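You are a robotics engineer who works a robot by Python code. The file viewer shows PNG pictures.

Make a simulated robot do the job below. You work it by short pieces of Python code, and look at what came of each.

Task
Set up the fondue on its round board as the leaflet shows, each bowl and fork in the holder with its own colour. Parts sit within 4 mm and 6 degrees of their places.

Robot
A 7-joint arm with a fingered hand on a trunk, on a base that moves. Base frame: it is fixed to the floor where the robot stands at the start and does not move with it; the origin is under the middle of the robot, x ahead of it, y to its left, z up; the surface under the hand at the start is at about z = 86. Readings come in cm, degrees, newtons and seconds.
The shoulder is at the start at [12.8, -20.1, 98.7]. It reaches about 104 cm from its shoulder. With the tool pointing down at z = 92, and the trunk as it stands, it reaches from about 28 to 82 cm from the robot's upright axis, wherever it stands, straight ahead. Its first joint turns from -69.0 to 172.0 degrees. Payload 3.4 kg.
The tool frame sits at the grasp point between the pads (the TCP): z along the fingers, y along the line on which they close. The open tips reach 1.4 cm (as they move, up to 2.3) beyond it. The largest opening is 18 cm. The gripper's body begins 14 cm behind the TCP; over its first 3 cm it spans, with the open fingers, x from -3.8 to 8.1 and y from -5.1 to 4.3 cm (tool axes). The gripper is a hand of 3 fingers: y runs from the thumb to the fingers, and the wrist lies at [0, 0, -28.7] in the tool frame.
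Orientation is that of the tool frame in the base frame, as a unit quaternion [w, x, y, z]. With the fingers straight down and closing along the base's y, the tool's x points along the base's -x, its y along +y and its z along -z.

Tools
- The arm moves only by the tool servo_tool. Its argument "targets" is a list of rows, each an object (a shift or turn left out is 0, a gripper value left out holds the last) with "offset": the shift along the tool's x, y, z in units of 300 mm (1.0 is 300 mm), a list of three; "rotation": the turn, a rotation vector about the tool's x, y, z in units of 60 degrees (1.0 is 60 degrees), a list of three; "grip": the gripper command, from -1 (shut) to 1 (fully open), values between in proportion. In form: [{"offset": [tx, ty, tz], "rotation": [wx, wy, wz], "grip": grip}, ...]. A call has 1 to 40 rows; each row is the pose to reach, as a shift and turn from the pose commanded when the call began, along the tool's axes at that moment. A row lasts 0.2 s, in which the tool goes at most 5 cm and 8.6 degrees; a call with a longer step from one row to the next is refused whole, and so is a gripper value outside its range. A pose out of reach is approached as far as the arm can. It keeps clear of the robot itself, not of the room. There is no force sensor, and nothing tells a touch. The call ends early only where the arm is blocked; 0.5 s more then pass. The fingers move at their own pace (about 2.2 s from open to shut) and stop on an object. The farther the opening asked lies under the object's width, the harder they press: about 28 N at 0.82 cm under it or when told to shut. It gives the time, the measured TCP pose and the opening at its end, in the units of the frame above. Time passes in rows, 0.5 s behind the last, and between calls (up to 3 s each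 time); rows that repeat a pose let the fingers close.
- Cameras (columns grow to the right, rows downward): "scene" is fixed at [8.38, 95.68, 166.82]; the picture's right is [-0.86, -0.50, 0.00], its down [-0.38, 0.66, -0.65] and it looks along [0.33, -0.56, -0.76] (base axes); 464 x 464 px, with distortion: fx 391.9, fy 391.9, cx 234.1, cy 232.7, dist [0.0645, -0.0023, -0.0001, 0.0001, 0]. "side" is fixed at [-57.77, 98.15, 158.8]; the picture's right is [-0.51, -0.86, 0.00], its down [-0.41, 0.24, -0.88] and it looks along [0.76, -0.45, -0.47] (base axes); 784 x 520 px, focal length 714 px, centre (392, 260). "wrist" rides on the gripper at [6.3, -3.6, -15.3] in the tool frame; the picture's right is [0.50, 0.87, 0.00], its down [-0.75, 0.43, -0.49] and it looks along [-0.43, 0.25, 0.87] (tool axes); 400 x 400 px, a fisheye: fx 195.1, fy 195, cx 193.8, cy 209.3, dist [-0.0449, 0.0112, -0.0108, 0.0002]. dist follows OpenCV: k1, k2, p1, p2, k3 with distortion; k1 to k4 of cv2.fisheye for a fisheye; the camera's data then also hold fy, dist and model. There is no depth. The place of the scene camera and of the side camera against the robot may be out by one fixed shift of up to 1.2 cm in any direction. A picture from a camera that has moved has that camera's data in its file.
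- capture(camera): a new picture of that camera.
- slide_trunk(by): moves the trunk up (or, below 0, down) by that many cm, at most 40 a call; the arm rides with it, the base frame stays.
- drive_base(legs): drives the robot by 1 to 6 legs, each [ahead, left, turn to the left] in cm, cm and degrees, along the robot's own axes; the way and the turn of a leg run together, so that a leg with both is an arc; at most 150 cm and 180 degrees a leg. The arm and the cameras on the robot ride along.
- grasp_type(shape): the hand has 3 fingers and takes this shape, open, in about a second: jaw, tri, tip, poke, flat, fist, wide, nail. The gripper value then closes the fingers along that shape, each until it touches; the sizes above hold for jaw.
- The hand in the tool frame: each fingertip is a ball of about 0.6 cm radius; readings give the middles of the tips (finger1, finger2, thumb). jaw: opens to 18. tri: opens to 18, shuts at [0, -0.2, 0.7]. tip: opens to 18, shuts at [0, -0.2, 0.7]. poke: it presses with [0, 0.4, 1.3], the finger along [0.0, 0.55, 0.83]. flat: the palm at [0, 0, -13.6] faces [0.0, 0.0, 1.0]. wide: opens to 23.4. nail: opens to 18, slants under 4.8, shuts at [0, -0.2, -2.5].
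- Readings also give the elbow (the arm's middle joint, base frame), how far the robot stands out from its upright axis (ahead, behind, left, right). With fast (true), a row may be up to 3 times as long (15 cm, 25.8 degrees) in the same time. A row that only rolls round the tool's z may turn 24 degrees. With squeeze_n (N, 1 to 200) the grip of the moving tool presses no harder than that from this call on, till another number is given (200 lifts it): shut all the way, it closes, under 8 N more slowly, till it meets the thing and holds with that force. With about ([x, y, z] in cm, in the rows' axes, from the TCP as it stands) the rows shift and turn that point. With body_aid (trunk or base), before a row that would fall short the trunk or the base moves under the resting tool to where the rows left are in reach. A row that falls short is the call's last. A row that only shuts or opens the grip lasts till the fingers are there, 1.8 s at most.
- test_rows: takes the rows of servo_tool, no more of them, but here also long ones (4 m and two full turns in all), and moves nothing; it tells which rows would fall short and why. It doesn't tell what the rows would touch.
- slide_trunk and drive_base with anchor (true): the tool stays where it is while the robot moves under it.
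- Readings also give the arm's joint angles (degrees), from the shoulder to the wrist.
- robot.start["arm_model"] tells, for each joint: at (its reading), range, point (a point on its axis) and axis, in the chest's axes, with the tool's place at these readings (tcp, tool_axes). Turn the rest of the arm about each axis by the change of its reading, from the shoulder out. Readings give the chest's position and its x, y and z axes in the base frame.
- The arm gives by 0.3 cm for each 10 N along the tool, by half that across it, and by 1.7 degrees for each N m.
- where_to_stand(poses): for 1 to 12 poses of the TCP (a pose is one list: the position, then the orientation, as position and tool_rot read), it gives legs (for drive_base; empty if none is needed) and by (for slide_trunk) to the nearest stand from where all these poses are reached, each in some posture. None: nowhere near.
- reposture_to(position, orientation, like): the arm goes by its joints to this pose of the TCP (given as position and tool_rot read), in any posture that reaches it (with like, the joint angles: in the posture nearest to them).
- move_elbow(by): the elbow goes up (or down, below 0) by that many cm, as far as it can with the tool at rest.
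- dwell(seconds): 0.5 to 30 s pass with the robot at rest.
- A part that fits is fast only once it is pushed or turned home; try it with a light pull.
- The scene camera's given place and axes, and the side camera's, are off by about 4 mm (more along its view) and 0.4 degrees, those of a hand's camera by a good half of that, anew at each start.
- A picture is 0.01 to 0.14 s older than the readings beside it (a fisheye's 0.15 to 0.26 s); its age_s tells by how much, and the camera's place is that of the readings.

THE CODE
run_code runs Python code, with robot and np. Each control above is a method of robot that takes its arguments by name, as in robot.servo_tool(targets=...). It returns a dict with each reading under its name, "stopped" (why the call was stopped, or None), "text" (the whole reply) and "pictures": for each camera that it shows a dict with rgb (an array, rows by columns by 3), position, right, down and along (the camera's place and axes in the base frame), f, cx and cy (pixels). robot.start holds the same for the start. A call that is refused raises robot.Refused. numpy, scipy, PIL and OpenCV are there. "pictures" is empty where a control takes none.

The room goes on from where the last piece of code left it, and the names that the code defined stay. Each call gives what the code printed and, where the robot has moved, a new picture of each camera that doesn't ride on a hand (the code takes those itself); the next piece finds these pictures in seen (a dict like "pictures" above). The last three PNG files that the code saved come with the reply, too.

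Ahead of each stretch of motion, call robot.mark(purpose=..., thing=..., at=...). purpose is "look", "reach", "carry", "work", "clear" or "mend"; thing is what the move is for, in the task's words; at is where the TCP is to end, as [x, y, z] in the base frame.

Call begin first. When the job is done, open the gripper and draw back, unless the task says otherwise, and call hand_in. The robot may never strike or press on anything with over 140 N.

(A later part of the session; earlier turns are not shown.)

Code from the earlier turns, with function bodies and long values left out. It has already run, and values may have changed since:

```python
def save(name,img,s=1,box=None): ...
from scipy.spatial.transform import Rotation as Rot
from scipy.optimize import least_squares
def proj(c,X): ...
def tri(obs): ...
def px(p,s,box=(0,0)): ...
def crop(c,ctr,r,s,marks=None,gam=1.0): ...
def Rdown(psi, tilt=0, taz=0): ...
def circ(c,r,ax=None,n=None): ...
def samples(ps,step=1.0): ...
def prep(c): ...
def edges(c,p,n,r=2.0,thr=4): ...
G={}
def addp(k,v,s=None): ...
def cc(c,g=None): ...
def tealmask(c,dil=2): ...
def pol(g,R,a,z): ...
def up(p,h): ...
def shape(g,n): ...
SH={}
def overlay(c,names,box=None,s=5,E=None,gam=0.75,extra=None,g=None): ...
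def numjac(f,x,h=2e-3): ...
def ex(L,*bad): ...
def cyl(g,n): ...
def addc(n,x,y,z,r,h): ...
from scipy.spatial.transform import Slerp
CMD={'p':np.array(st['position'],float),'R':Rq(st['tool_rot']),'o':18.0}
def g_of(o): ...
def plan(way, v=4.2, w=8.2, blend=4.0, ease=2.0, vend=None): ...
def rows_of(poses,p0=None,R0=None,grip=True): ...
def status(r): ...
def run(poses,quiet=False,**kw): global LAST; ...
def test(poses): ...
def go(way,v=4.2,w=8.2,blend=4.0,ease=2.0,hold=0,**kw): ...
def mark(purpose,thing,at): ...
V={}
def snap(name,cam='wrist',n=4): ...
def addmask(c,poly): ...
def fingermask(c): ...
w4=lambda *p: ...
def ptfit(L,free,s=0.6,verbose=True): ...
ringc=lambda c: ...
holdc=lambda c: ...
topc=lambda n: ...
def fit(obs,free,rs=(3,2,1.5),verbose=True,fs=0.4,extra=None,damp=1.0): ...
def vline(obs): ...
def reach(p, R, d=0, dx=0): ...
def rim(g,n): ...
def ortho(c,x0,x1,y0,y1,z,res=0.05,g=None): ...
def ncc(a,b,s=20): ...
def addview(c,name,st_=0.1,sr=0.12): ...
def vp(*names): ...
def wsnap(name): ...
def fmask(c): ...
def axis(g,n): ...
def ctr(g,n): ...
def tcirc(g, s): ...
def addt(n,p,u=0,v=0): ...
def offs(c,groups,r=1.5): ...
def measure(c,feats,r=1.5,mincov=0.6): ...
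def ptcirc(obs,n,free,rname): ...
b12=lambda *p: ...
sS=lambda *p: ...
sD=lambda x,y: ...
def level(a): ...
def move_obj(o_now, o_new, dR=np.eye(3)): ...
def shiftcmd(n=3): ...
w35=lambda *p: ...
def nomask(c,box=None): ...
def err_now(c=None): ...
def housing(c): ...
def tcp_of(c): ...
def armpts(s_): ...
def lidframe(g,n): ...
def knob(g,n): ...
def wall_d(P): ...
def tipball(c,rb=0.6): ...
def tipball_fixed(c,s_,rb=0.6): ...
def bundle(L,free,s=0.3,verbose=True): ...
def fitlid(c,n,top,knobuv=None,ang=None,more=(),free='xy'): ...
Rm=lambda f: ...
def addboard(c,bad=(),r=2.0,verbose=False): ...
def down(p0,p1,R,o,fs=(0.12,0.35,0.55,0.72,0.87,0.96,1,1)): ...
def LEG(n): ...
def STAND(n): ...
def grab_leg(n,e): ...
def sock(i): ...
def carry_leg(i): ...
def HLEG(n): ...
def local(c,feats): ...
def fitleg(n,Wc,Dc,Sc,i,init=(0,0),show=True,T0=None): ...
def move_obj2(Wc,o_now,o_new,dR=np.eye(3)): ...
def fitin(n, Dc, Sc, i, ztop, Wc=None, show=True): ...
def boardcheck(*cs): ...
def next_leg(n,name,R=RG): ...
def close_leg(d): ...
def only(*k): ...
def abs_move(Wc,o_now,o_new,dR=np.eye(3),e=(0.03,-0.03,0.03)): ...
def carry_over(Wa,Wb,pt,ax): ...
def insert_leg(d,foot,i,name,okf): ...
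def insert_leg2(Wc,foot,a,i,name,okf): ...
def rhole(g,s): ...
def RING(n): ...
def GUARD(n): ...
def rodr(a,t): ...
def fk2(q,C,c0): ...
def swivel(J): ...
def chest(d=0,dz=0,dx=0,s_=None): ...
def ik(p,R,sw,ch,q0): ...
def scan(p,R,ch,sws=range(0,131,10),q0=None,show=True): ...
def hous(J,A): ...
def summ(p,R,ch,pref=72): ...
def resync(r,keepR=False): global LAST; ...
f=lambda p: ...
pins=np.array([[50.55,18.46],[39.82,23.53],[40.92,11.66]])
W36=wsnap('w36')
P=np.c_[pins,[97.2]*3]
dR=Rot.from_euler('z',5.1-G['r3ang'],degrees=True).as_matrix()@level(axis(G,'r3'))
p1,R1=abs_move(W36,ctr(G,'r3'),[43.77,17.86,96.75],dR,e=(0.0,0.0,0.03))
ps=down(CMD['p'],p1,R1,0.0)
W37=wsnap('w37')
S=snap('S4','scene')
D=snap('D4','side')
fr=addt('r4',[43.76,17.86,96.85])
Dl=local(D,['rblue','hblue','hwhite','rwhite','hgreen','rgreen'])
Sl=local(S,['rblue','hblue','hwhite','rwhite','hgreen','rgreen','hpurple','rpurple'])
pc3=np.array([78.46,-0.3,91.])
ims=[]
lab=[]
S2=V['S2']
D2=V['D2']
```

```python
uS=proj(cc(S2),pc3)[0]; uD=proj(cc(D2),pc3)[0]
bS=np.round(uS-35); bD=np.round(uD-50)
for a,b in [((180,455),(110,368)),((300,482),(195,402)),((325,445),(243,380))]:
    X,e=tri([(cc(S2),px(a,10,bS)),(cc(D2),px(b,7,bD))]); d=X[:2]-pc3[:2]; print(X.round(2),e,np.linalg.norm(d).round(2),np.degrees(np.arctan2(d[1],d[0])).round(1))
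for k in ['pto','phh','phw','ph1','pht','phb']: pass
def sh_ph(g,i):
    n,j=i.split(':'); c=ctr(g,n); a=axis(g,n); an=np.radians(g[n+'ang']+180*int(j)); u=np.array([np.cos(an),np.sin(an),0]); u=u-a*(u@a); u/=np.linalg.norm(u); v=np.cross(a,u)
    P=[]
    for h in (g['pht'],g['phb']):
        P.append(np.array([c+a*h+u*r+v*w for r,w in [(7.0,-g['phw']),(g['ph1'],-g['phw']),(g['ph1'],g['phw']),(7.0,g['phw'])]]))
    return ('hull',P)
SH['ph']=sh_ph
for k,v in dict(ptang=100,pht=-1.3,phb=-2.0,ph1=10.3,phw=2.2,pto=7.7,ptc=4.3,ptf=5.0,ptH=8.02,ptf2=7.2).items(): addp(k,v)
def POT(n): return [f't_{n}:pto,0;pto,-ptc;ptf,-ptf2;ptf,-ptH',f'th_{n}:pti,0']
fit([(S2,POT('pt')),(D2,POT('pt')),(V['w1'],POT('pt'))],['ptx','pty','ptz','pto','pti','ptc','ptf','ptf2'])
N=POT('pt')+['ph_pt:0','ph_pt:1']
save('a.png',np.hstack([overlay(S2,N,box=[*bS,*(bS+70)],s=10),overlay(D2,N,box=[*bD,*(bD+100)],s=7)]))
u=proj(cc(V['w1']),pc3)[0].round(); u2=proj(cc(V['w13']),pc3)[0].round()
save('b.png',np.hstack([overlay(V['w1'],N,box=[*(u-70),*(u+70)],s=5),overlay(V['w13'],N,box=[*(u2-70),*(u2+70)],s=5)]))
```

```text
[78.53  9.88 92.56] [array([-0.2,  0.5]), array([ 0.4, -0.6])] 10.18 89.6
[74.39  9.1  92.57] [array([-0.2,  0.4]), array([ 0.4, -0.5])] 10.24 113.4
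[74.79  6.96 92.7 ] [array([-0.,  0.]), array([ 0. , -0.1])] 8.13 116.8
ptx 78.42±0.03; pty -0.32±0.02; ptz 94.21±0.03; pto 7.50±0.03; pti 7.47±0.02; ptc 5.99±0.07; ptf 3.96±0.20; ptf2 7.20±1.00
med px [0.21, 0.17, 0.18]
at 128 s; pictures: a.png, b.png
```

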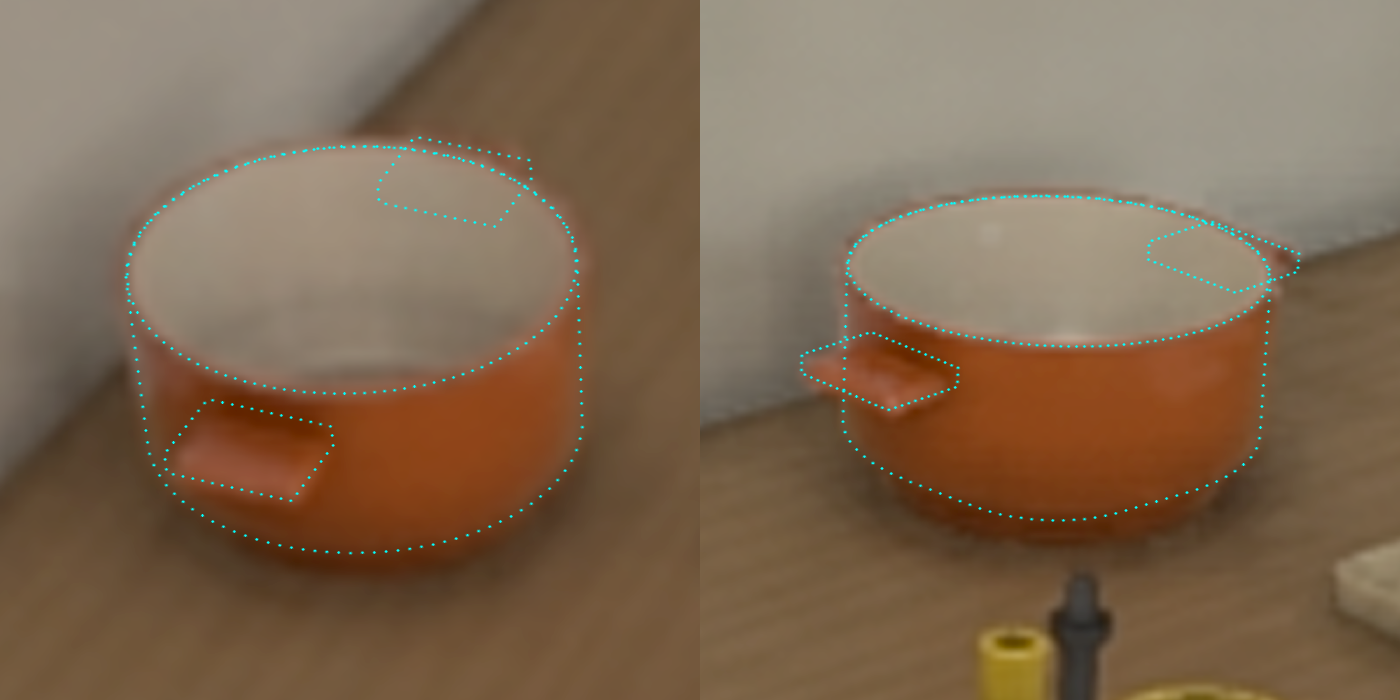

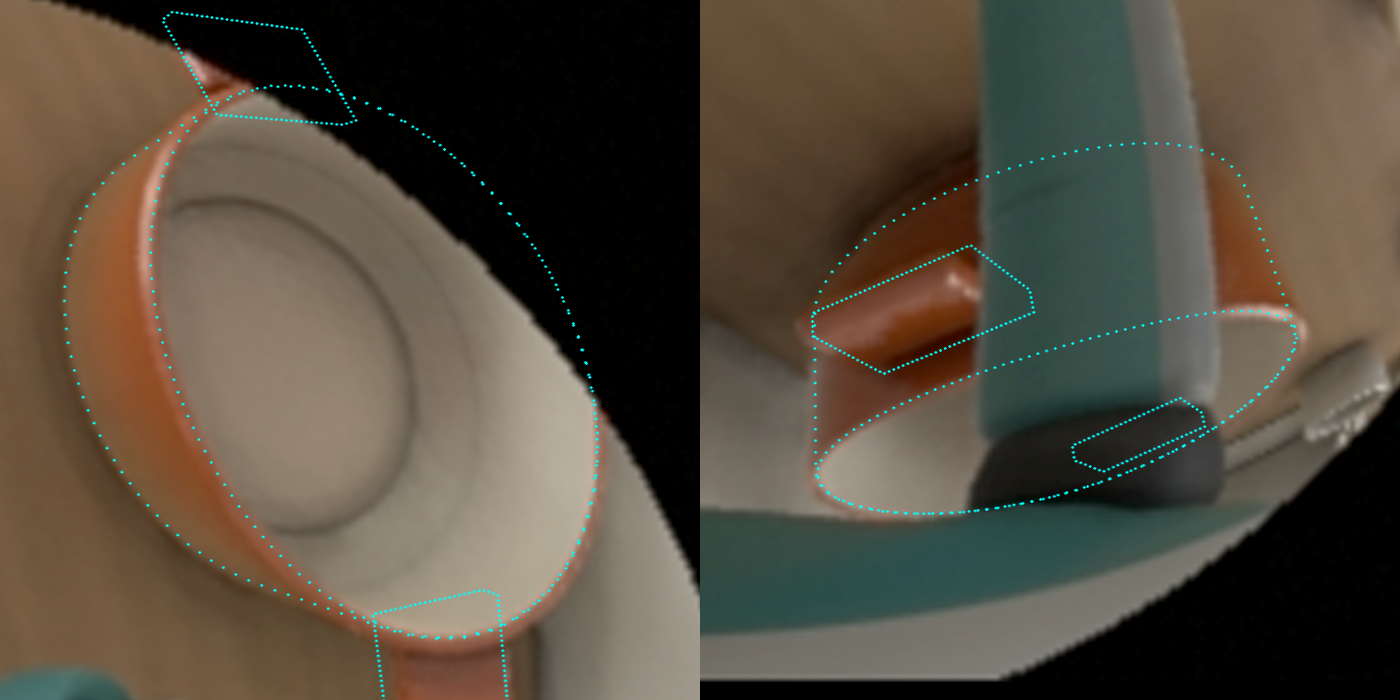

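```python
for k,v in dict(ptang=101.5,pto=7.78,ptc=5.0,ptf=5.6,ptf2=7.3,ph1=10.1,phw=2.1).items(): addp(k,v)
RP=Rdown(-18.5,5,180)
pP=ctr(G,'pt')+[0,0,-1.7]-RP[:,2]*0.75
pPh=pP+[0,0,4.2]
print(summ(pPh,RP,chest()),'\n',summ(pP,RP,chest()))
p0=CMD['p'].copy(); R0=CMD['R']
sv=dict(CMD); 
ps=plan([(p0+[0,0,5],R0,18),(pPh+[-3,1.5,2],RP,18),(pPh,RP,18)],blend=4)
print(test(ps+[(pP,RP,18)]))
```

```text
sw 60..110 best 70 margin 19 q [116, 18, -128, 24, -55, 88, -70] elbow [40, -5, 122] wall: elbow 40 hous 31.3 
 sw 60..110 best 70 margin 23 q [113, 20, -124, 28, -59, 85, -67] elbow [40, -7, 121] wall: elbow 39 hous 31.4
True
at 128 s; pictures: scene, side
```

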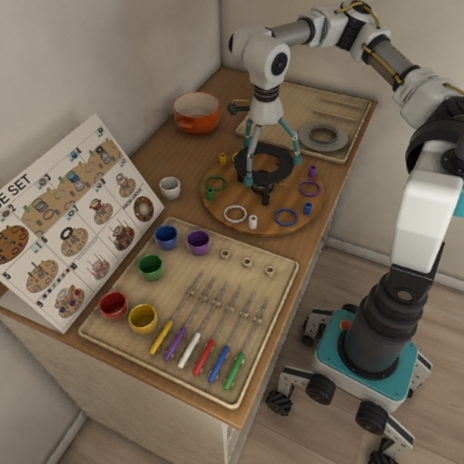

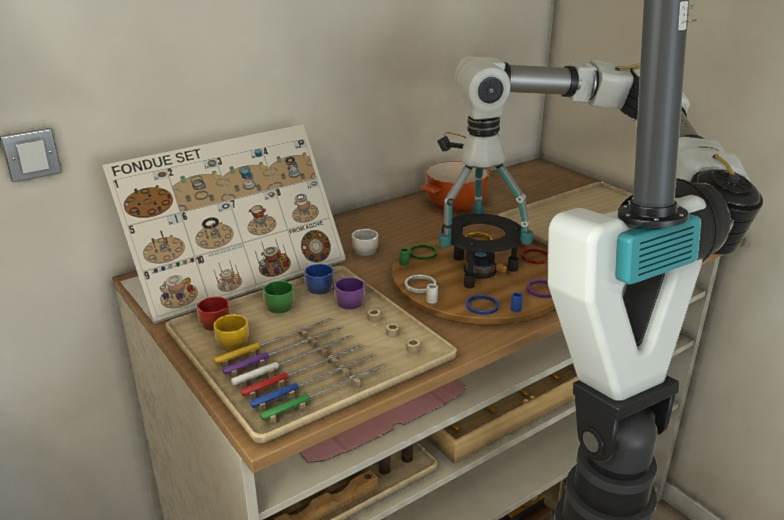

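```python
pp=p0+[-0.03,0.02,-0.32]
mark('work','stand ring',pp)
run([(p0+(pp-p0)*0.6,R0,0.0),(pp,R0,0.0)])
W38=wsnap('w38')
addboard(W38,only('rwhite','rgreen','hgreen','higreen','hyellow','hiyellow','hwhite','hiwhite','hired','hiblue','ryellow'))
D=snap('D5','side'); Dl=local(D,['rblue','hblue','hwhite','rwhite','hgreen','rgreen'])
fit([(W38,RING('r4')[:2]),(Dl,RING('r4')[:2])],fr)
print(ctr(G,'r4'),axis(G,'r4'))
save('a.png',np.hstack([crop(V['D4'],(490,245),50,7,gam=0.45),crop(D,(490,245),50,7,gam=0.45)]))
```

```text
t 129.0 stop None pos [43.74, 18.0, 96.94] err [-0.04 -0.07  0.26] rot err [0.05 0.24 0.03] open 15.92
   q [112.9, 34.4, -89.2, 105.9, -76.0, 98.4, -18.0] elbow [36.29, -14.87, 121.89] chest [2.4, 24.03, 113.29] tips [[7.21, 4.54, 0.82], [-7.16, 4.5, 0.78], [0.02, -8.27, 0.82]]
w38 9 rms 0.18 [0.11, 0.02, -0.05, -0.06, -0.04, -0.03] tcp [43.86 18.02 96.88] cmd [43.78 18.07 96.68]
  local D 6 [-0.02  0.13]
r4x 43.81±0.01; r4y 17.76±0.01; r4z 96.76±0.02; r4u -0.01±0.00; r4v -0.01±0.00
med px [0.25, 0.29]
[43.8145697  17.7645497  96.75768591] [-0.01041395 -0.0055586   0.99993032]
at 129 s; pictures: scene, side, a.png
```

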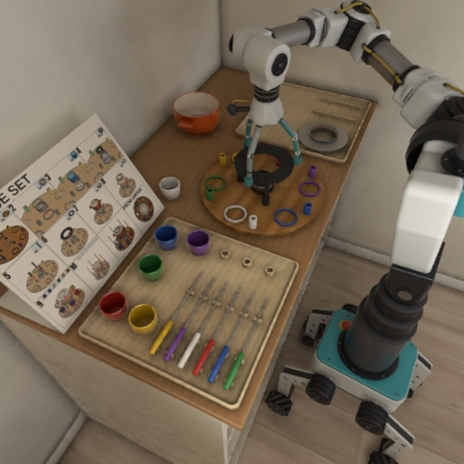

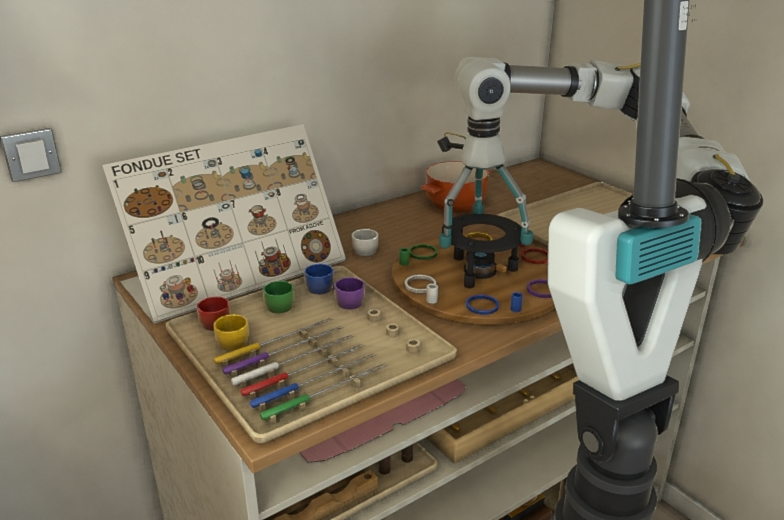

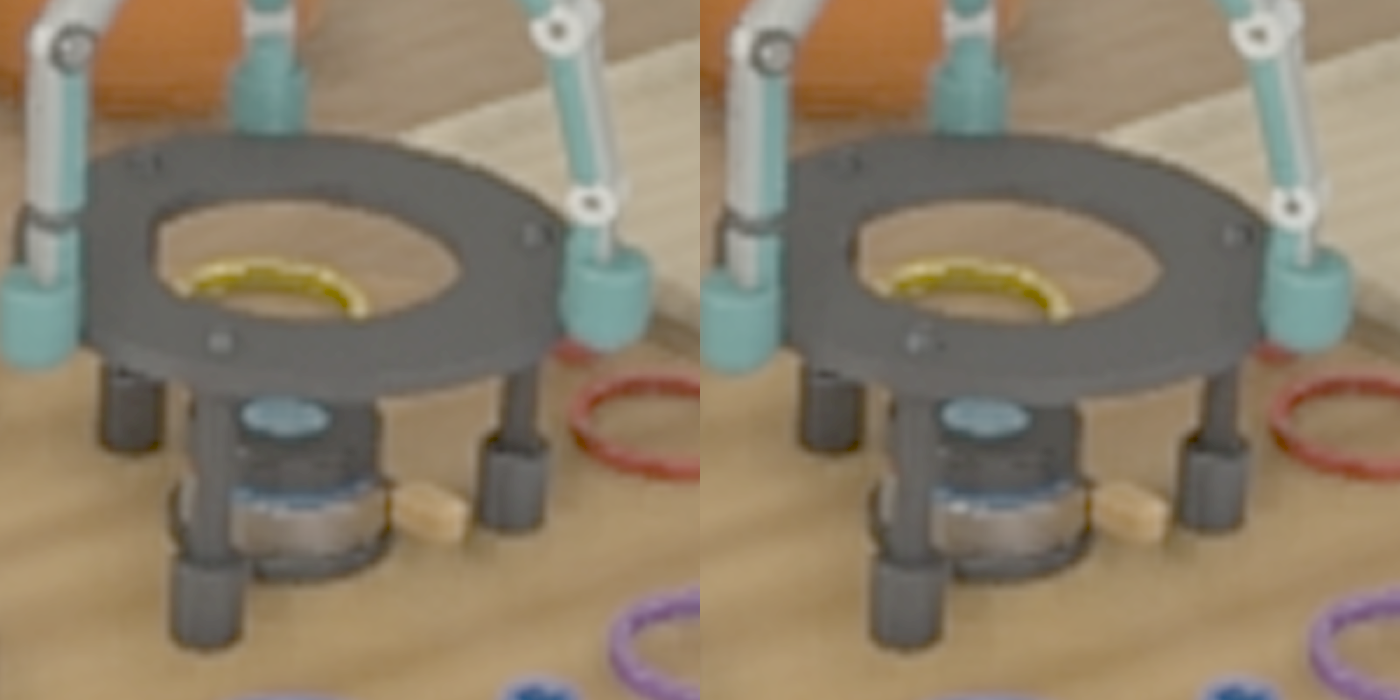

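```python
mark('clear','stand ring',pp+[0,0,5])
run([(pp+[0,0,0.15],R0,18.),(pp+[0,0,0.2],R0,18.),(pp+[0,0,0.7],R0,18.),(pp+[0,0,2.2],R0,18.)],quiet=True)
mark('reach','pot',pP)
go([(pp+[0,0,5.5],R0,18),(pPh+[-4,2,2.5],RP,18),(pPh,RP,18)],blend=4,ease=2,hold=1)
W39=wsnap('w39'); S=snap('S6','scene'); D=snap('D6','side')
save('a.png',W39['rgb'],2.2)
```

```text
t 134.6 stop None pos [78.33, -0.19, 97.41] err [-0.03  0.13 -0.05] rot err [-0.2   0.27  0.17] open 18.0
   q [109.4, 18.5, -92.7, 21.3, -87.5, 95.4, -69.0] elbow [40.95, -5.22, 120.26] chest [2.33, 23.88, 113.08] tips [[8.44, 4.86, 0.63], [-8.27, 4.89, 0.72], [-0.06, -9.57, 0.68]]
at 135 s; pictures: scene, side, a.png
```

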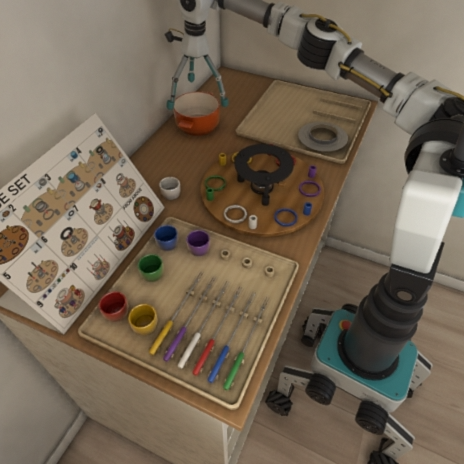

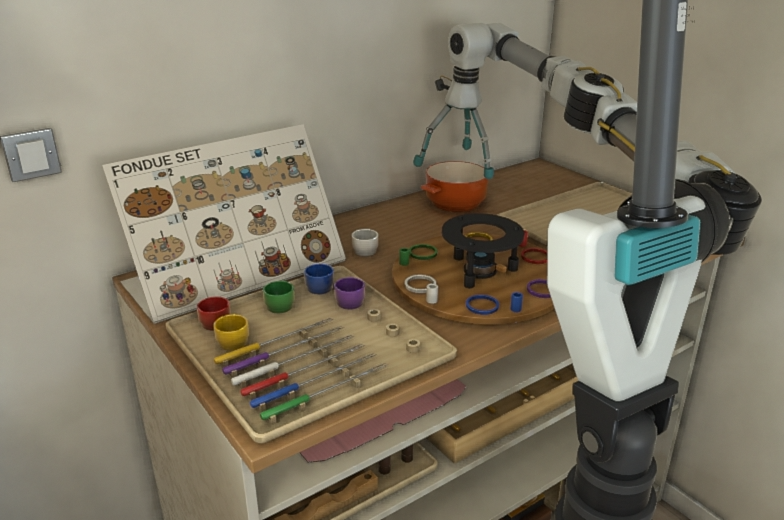

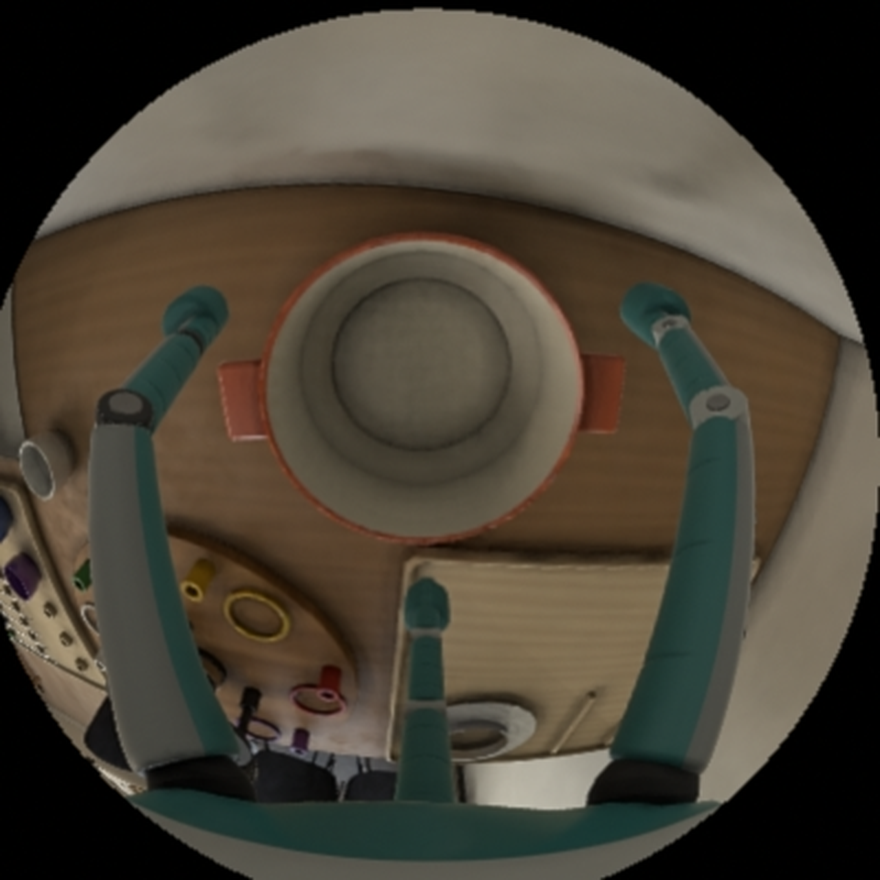

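```python
def sh_ph(g,i):
    n,j=i.split(':'); c=ctr(g,n); a=axis(g,n); an=np.radians(g[n+'ang']+180*int(j)); u=np.array([np.cos(an),np.sin(an),0]); u=u-a*(u@a); u/=np.linalg.norm(u); v=np.cross(a,u)
    P=[]
    for h in (g['pht'],g['phb']):
        P.append(np.array([c+a*h+u*r+v*w for r,w in [(7.0,-g['phw']),(g['ph1'],-g['phw']),(g['ph1'],g['phw']),(7.0,g['phw'])]]))
    return ('hull',P)
def POTW(n): return [f'th_{n}:pti,0',f'ph_{n}:0',f'ph_{n}:1']
def POTO(n): return [f't_{n}:pto,-0.1']
fit([(W39,POTW('pt')+POTO('pt')),(S2,['th_pt:pti,0']),(D2,['th_pt:pti,0'])],['ptx','pty','ptz','pto','pti','ptang','ph1','phw']+vp('w39')[:0],rs=(2,1.5,1.2))
save('a.png',overlay(W39,POTW('pt')+POTO('pt'),s=5,gam=0.6))
print(tcp_of(W39)[0])
```

```text
ptx 78.32±0.01; pty -0.27±0.01; ptz 94.26±0.02; pto 7.59±0.02; pti 7.52±0.02; ptang 101.97±0.10; ph1 10.42±0.02; phw 1.98±0.02
med px [0.31, 0.18, 0.21]
[78.32591792 -0.23883763 97.56778541]
at 135 s; pictures: a.png
```

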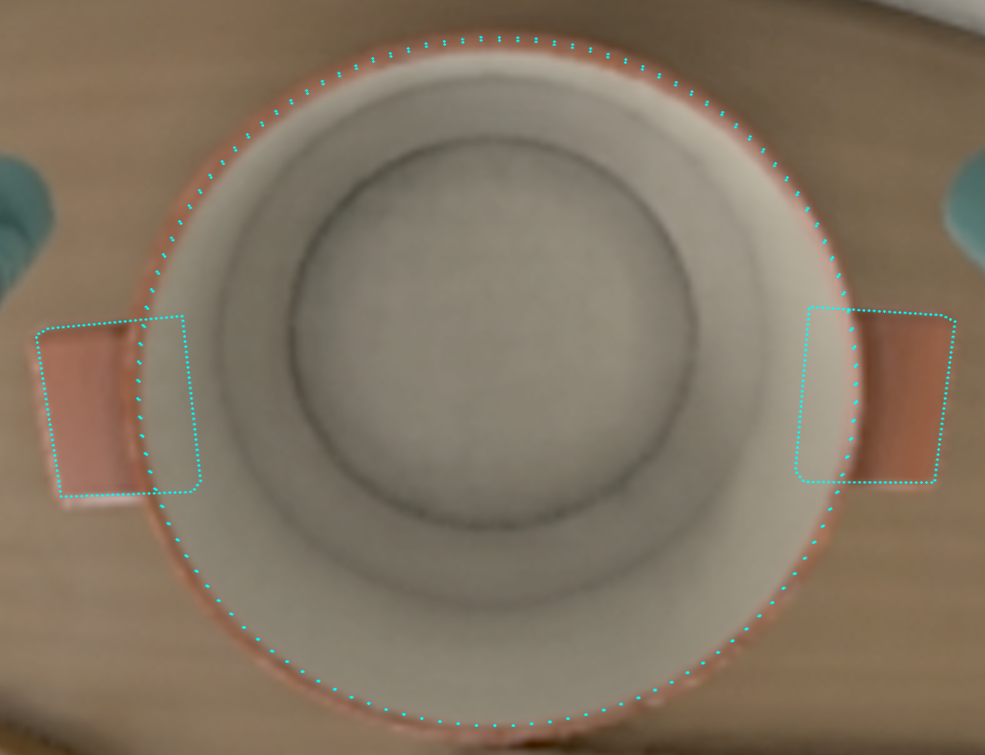

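```python
from scipy.ndimage import map_coordinates,gaussian_filter1d
def chan_red(c):
    a=c['rgb'].astype(float); return (a[...,0]-a[...,1])/(a.sum(2)+20)
def cedge(c,ch,P,Nn,rr=3,sign=1,thr=0.01):
    t=np.arange(-rr,rr+.01,0.2); out=[]
    for p,n in zip(P,Nn):
        q=p+np.outer(t,n)
        if c['mask'][int(np.clip(p[1],0,c['mask'].shape[0]-1)),int(np.clip(p[0],0,c['mask'].shape[1]-1))]: out.append(None); continue
        v=map_coordinates(ch,[q[:,1],q[:,0]],order=3 if 0 else 1); g=sign*gaussian_filter1d(v,2.5,order=1)*5
        k=np.argmax(g)
        if k in(0,len(t)-1) or g[k]<thr: out.append(None); continue
        w=np.clip(g-0.5*g[k],0,None); lo=k;hi=k
        while lo>0 and w[lo-1]>0: lo-=1
        while hi<len(t)-1 and w[hi+1]>0: hi+=1
        out.append(p+n*np.sum(t[lo:hi+1]*w[lo:hi+1])/np.sum(w[lo:hi+1]))
    return out
def rimpts(g,n,r,h=0,m=90): return circ(ctr(g,n)+axis(g,n)*h,r,axis(g,n),m)
def rimfit(cs,n,rk,free,chf=chan_red,sign=1,h=0,rrs=(3,2),thr=0.01,prior={}):
    for rr in rrs:
        obs=[]
        for c in cs:
            c2=cc(c); P=proj(c2,rimpts(G,n,G[rk],h)); Nn=proj(c2,rimpts(G,n,G[rk]+0.05,h))-P
            T=np.roll(P,-1,0)-np.roll(P,1,0); N2=np.c_[T[:,1],-T[:,0]]; N2/=np.linalg.norm(N2,axis=1)[:,None]; N2*=np.sign(np.sum(N2*Nn,1))[:,None]
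            e=cedge(c,chf(c),P,N2,rr,sign,thr); k=[i for i,x in enumerate(e) if x is not None]
            obs.append((c2,k,np.array([e[i] for i in k]),N2[k]))
        g=dict(G)
        def f(x):
            g.update(zip(free,x)); X=rimpts(g,n,g[rk],h)
            return np.concatenate([np.sum((proj(c2,X[k])-e)*N2,1)-x[len(free)+j] for j,(c2,k,e,N2) in enumerate(obs)]+[x[len(free):]*1.5]+[[(g[k]-v[0])/v[1]*0.3 for k,v in prior.items()]])
        s=least_squares(f,np.r_[[G[k] for k in free],np.zeros(len(cs))],loss='cauchy',f_scale=0.3); G.update(zip(free,s.x))
    print({k:round(float(G[k]),3) for k in free},'bias',s.x[len(free):].round(2),'n',[len(o[1]) for o in obs],'med',np.median(np.abs(s.fun)).round(2))
S6=V['S6'];D6=V['D6']
rimfit([W39,S2,D2],'pt','pti',['ptx','pty','ptz','pti'])
G['pto']=G['pti']+0.33
save('a.png',overlay(W39,POTW('pt')+POTO('pt'),s=5,gam=0.6))
fr5=addt('r5',[43.8,17.78,96.78]); Dl=local(D6,['rblue','hblue','hwhite','rwhite','hgreen','rgreen']); Sl=local(S6,['rblue','hblue','hwhite','rwhite','hgreen','rgreen','hpurple','rpurple','hred'])
fit([(Dl,RING('r5')[:2]),(Sl,RING('r5')[:2])],fr5)
```

```text
{'ptx': 78.216, 'pty': -0.22, 'ptz': 94.205, 'pti': 7.304} bias [-0.87 -0.1  -0.08] n [90, 87, 86] med 0.1
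  local D 6 [-0.05  0.13]
  local S 8 [-0.06  0.15]
r5x 43.83±0.06; r5y 17.74±0.06; r5z 96.80±0.05; r5u -0.00±0.00; r5v 0.00±0.00
med px [0.17, 0.15]
at 135 s; pictures: a.png
```

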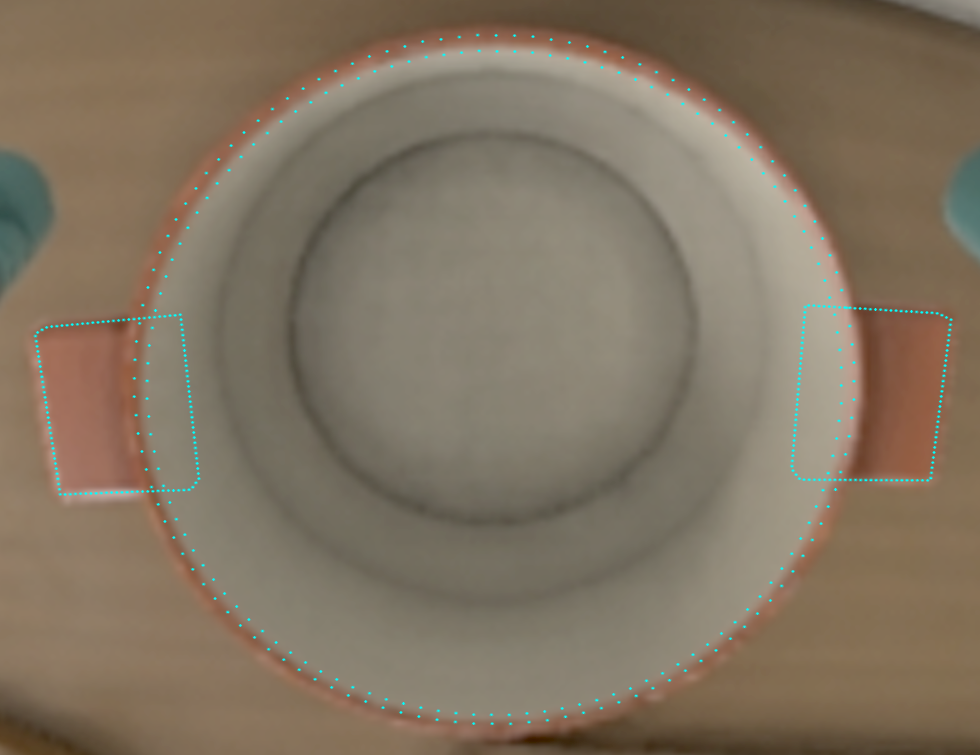

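```python
G['pti']=7.4; G['pto']=7.78
pP=ctr(G,'pt')+[0,0,-1.75]-RP[:,2]*0.75-[0.0,0.02,0.05]
mark('reach','pot',pP)
run(down(CMD['p'],pP,RP,18.)[:-1],quiet=True)
run([(pP,RP,0.0)]*2,squeeze_n=7.5)
run([(pP,RP,0.0)]*2,squeeze_n=25)
W40=wsnap('w40'); D=snap('D7','side')
save('a.png',W40['rgb'],2.2); save('b.png',crop(D,uD+[0,-10],60,8,gam=0.7))
```

```text
t 138.2 stop None pos [78.04, -0.15, 93.35] err [-0.11  0.09  0.2 ] rot err [-0.19  0.27  0.06] open 15.13
   q [106.2, 21.7, -92.6, 28.1, -87.7, 91.9, -65.3] elbow [40.62, -7.06, 118.11] chest [2.33, 23.87, 113.08] tips [[7.33, 4.18, 0.82], [-6.77, 3.97, 0.62], [-0.01, -8.19, 0.75]]
t 138.9 stop None pos [78.02, -0.09, 93.14] err [-0.13  0.15 -0.01] rot err [-0.27  0.51  0.05] open 14.86
   q [106.2, 21.2, -92.7, 27.3, -87.8, 92.2, -65.6] elbow [40.43, -6.68, 118.0] chest [2.38, 23.91, 113.08] tips [[7.23, 4.17, 0.78], [-6.64, 3.88, 0.87], [0.01, -7.81, 0.8]]
at 139 s; pictures: scene, side, a.png, b.png
```

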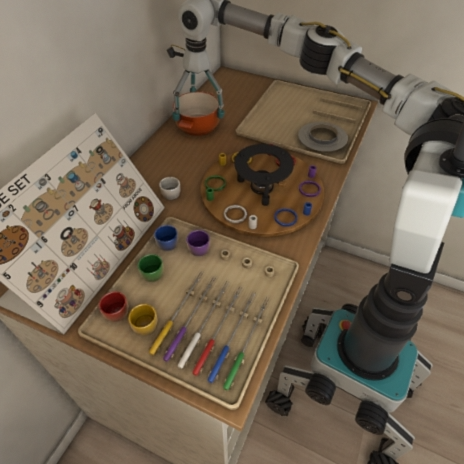

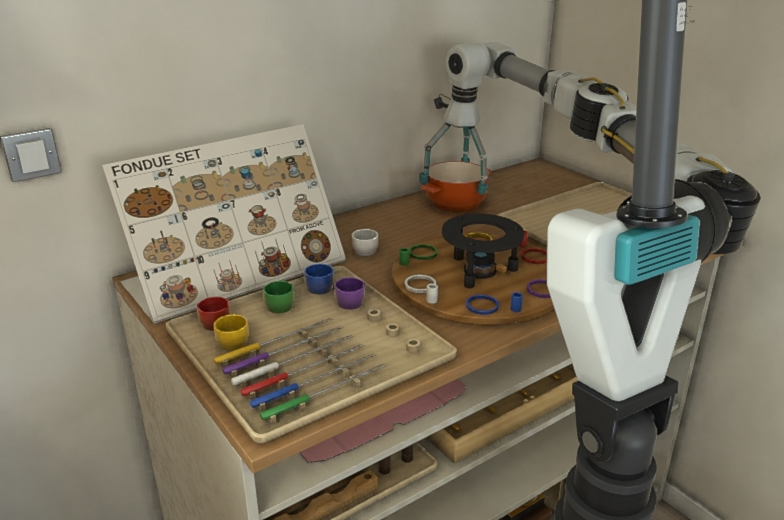

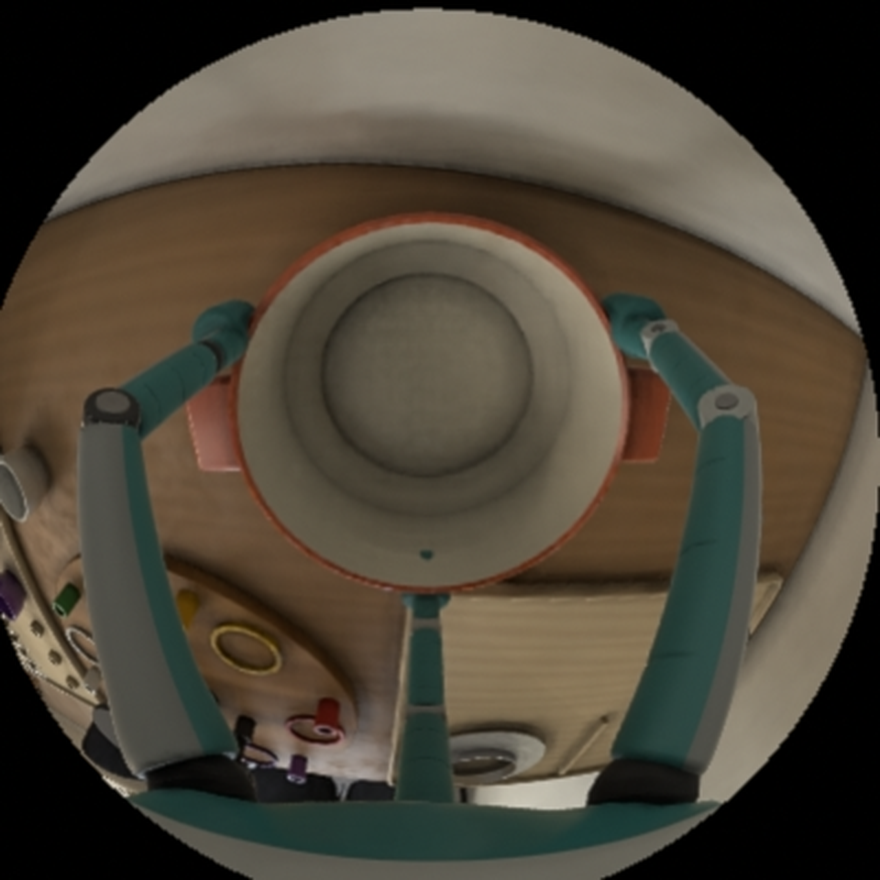

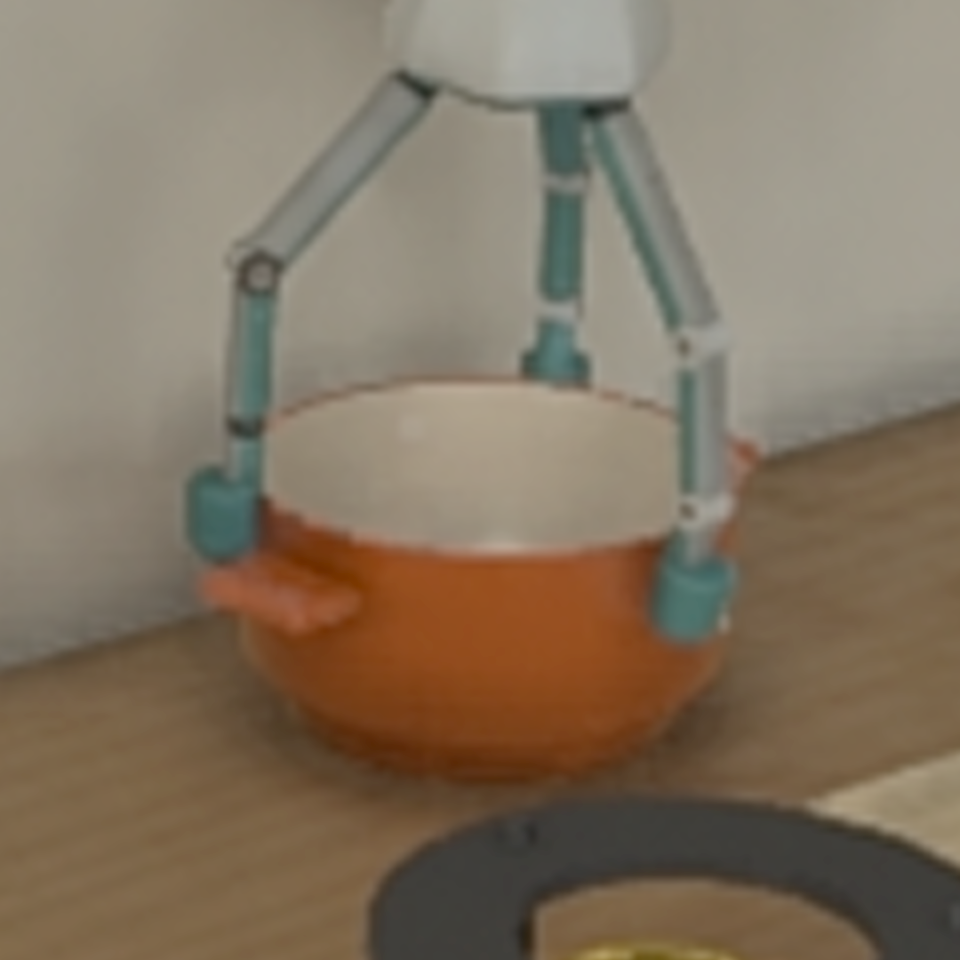

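```python
fr=addt('p1',ctr(G,'pt')); addp('p1ang',102)
rimfit([W40,V['D7']],'p1','pti',fr); print(tcp_of(W40)[0])
mark('carry','pot',(43.8,17.8,104))
p0=CMD['p'].copy()
run([(p0+d,RP,0.0) for d in np.array([[0,0,0.25],[-0.05,0,0.8],[-0.25,0,1.6],[-0.6,0.1,2.4],[-0.9,0.15,2.9],[-1,0.2,3.0]])])
W41=wsnap('w41'); D=snap('D8','side'); S=snap('S8','scene')
fr=addt('p2',ctr(G,'p1')+[-1,0.2,2.8]); addp('p2ang',102)
rimfit([W41,D,S],'p2','pti',fr,rrs=(4,3,2)); print(tcp_of(W41)[0])
fit([(W41,POTW('p2')[1:])],['p2ang'],rs=(2,1.5))
save('a.png',overlay(W41,POTW('p2'),s=4,gam=0.6)); save('b.png',overlay(D,POT('p2'),s=9,gam=0.7))
```

```text
{'p1x': 78.326, 'p1y': -0.379, 'p1z': 94.167, 'p1u': 0.005, 'p1v': 0.004} bias [-0.22 -0.12] n [87, 66] med 0.11
[78.11979545 -0.15133582 93.17382919]
t 140.4 stop None pos [77.19, 0.0, 96.1] err [ 0.04  0.04 -0.05] rot err [-0.07  0.36  0.18] open 14.85
   q [108.8, 23.2, -92.3, 31.5, -87.6, 94.5, -63.5] elbow [39.89, -7.68, 119.5] chest [2.54, 23.92, 113.05] tips [[7.1, 4.28, 0.89], [-6.64, 3.83, 0.85], [0.02, -7.75, 0.75]]
{'p2x': 77.303, 'p2y': -0.326, 'p2z': 97.144, 'p2u': -0.004, 'p2v': -0.006} bias [-0.01 -0.06  0.05] n [87, 68, 63] med 0.15
[ 7.71960457e+01 -2.22464231e-02  9.61867501e+01]
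p2ang 102.34±0.12
med px [0.35]
at 140 s; pictures: scene, side, a.png, b.png
```

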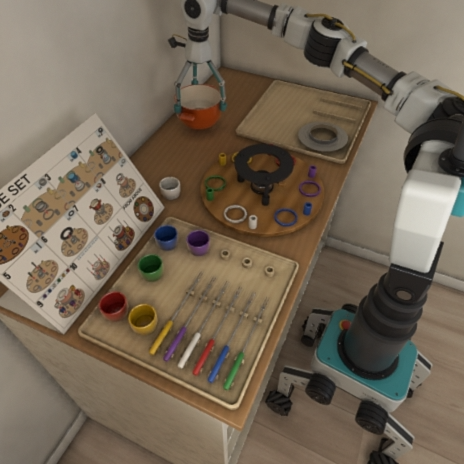

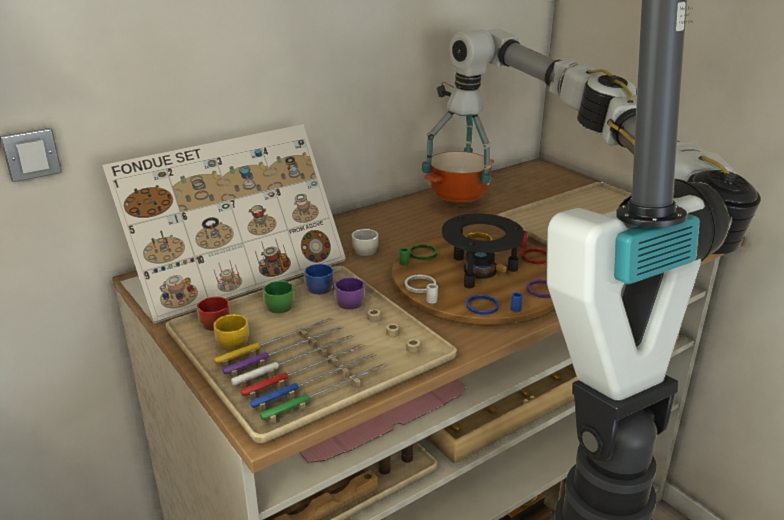

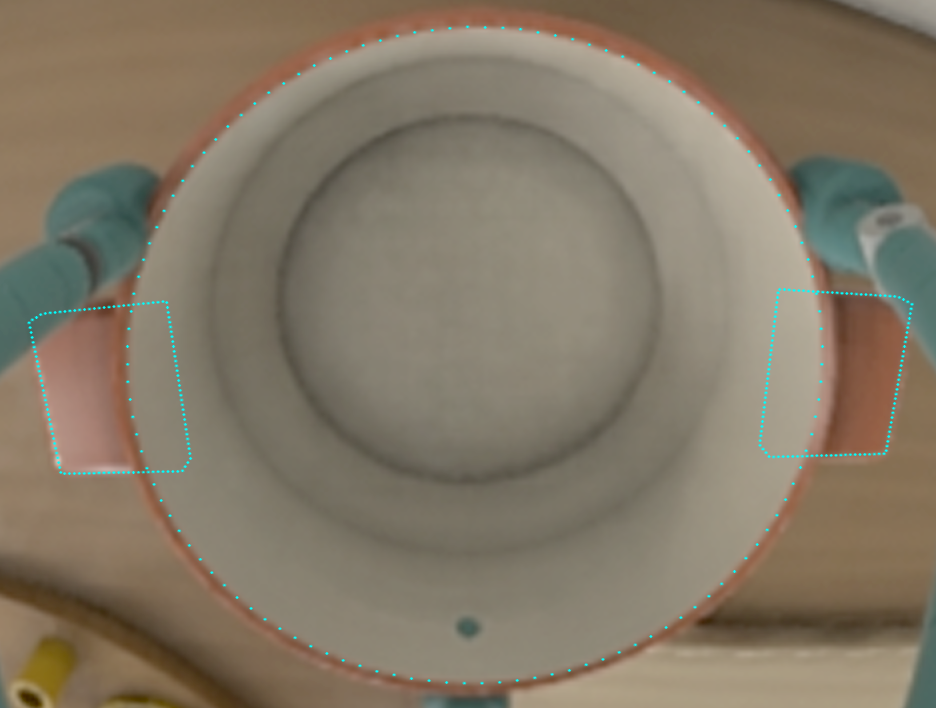

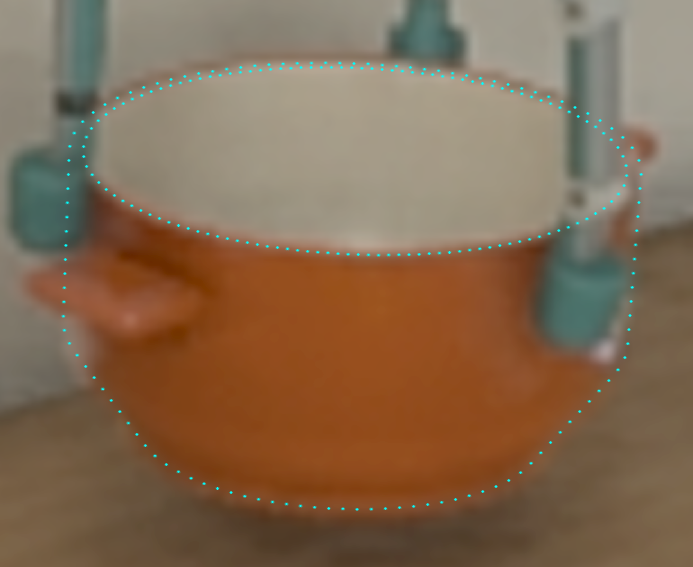

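```python
dR=Rot.from_euler('z',95.14-G['p2ang'],degrees=True).as_matrix()@level(axis(G,'p2'))
pH,RH=abs_move(W41,ctr(G,'p2'),[43.8,17.8,105.9],dR,e=(0.03,-0.02,0.03))
mark('carry','pot',pH)
Rm=Slerp([0,1],Rot.from_matrix([RP,RH]))(0.5).as_matrix()
go([((66,5.5,106.3),Rm,None),(pH+[1.0,-0.5,1.8],RH,None),(pH,RH,None)],v=3.4,blend=6,ease=3,hold=1)
W42=wsnap('w42'); S=snap('S9','scene'); D=snap('D9','side')
save('a.png',W42['rgb'],2.2)
```

```text
t 144.3 stop None pos [43.42, 18.15, 104.94] err [-0.28  0.02  0.03] rot err [-0.08  0.21 -0.  ] open 14.82
   q [122.0, 35.2, -86.8, 106.0, -71.2, 100.3, 8.2] elbow [34.14, -15.32, 126.46] chest [2.33, 23.97, 113.08] tips [[7.07, 4.49, 0.81], [-6.7, 4.17, 0.79], [0.05, -7.7, 0.79]]
at 144 s; pictures: scene, side, a.png
```

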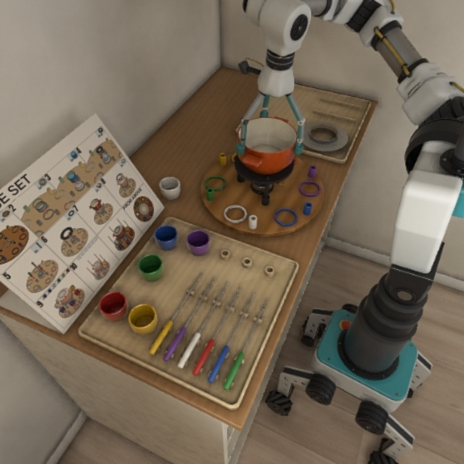

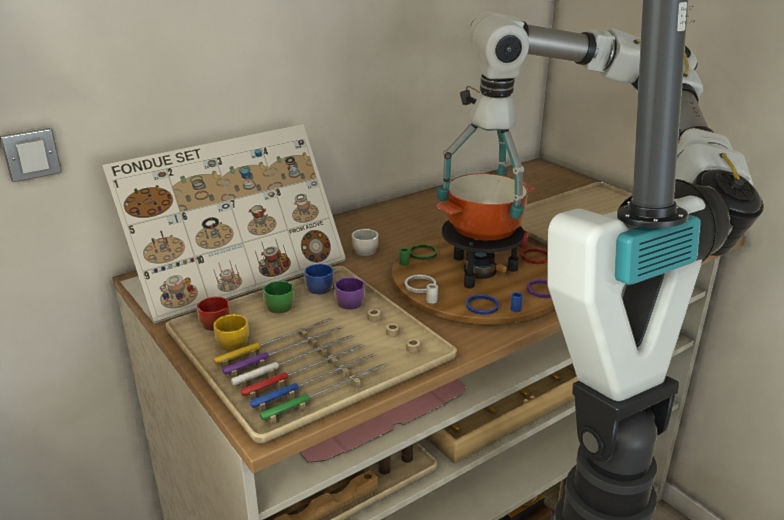

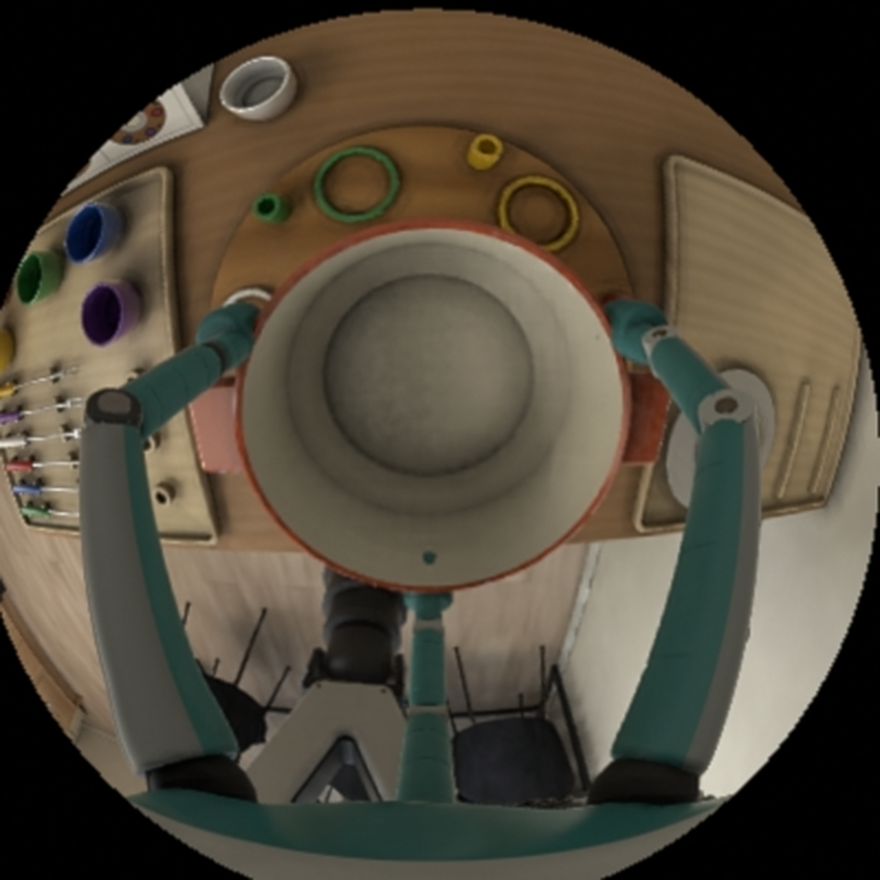

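```python
addboard(W42,only('rgreen','hgreen','higreen','hyellow','hiyellow','ryellow'))
fr=addt('p3',[43.6,17.8,105.9]); addp('p3ang',95.1)
Dl=local(D,['rblue','hblue','hwhite','rwhite','hgreen','rgreen']); Sl=local(S,['rblue','hblue','hwhite','rwhite','hgreen','rgreen','hpurple','rpurple'])
rimfit([W42,Dl,Sl],'p3','pti',fr,rrs=(4,3,2))
print('W only'); addt('p3w',ctr(G,'p3')); rimfit([W42],'p3w','pti',['p3wx','p3wy','p3wz','p3wu','p3wv'])
print('D,S only'); addt('p3d',ctr(G,'p3')); rimfit([Dl,Sl],'p3d','pti',['p3dx','p3dy','p3dz','p3du','p3dv'])
fit([(W42,POTW('p3')[1:])],['p3ang'],rs=(2,1.5))
save('a.png',overlay(W42,POTW('p3'),s=4,gam=0.6)); save('b.png',overlay(Dl,POT('p3')+RING('r5')[:1],s=9,gam=0.6))
```

```text
w42 6 rms 0.39 [0.06, -0.05, -0.06, -0.02, 0.02, -0.07] tcp [ 43.52  18.05 104.9 ] cmd [ 43.7   18.13 104.91]
  local D 6 [-0.03  0.13]
  local S 8 [-0.08  0.16]
{'p3x': 43.5, 'p3y': 17.651, 'p3z': 105.711, 'p3u': -0.011, 'p3v': 0.001} bias [-0.42 -0.2  -0.02] n [86, 70, 77] med 0.16
W only
{'p3wx': 43.509, 'p3wy': 17.625, 'p3wz': 105.832, 'p3wu': -0.019, 'p3wv': -0.009} bias [0.] n [86] med 0.07
D,S only
{'p3dx': 43.476, 'p3dy': 17.698, 'p3dz': 105.739, 'p3du': -0.007, 'p3dv': 0.006} bias [-0.2   0.01] n [70, 76] med 0.14
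p3ang 94.94±0.14
med px [0.6]
at 144 s; pictures: a.png, b.png
```

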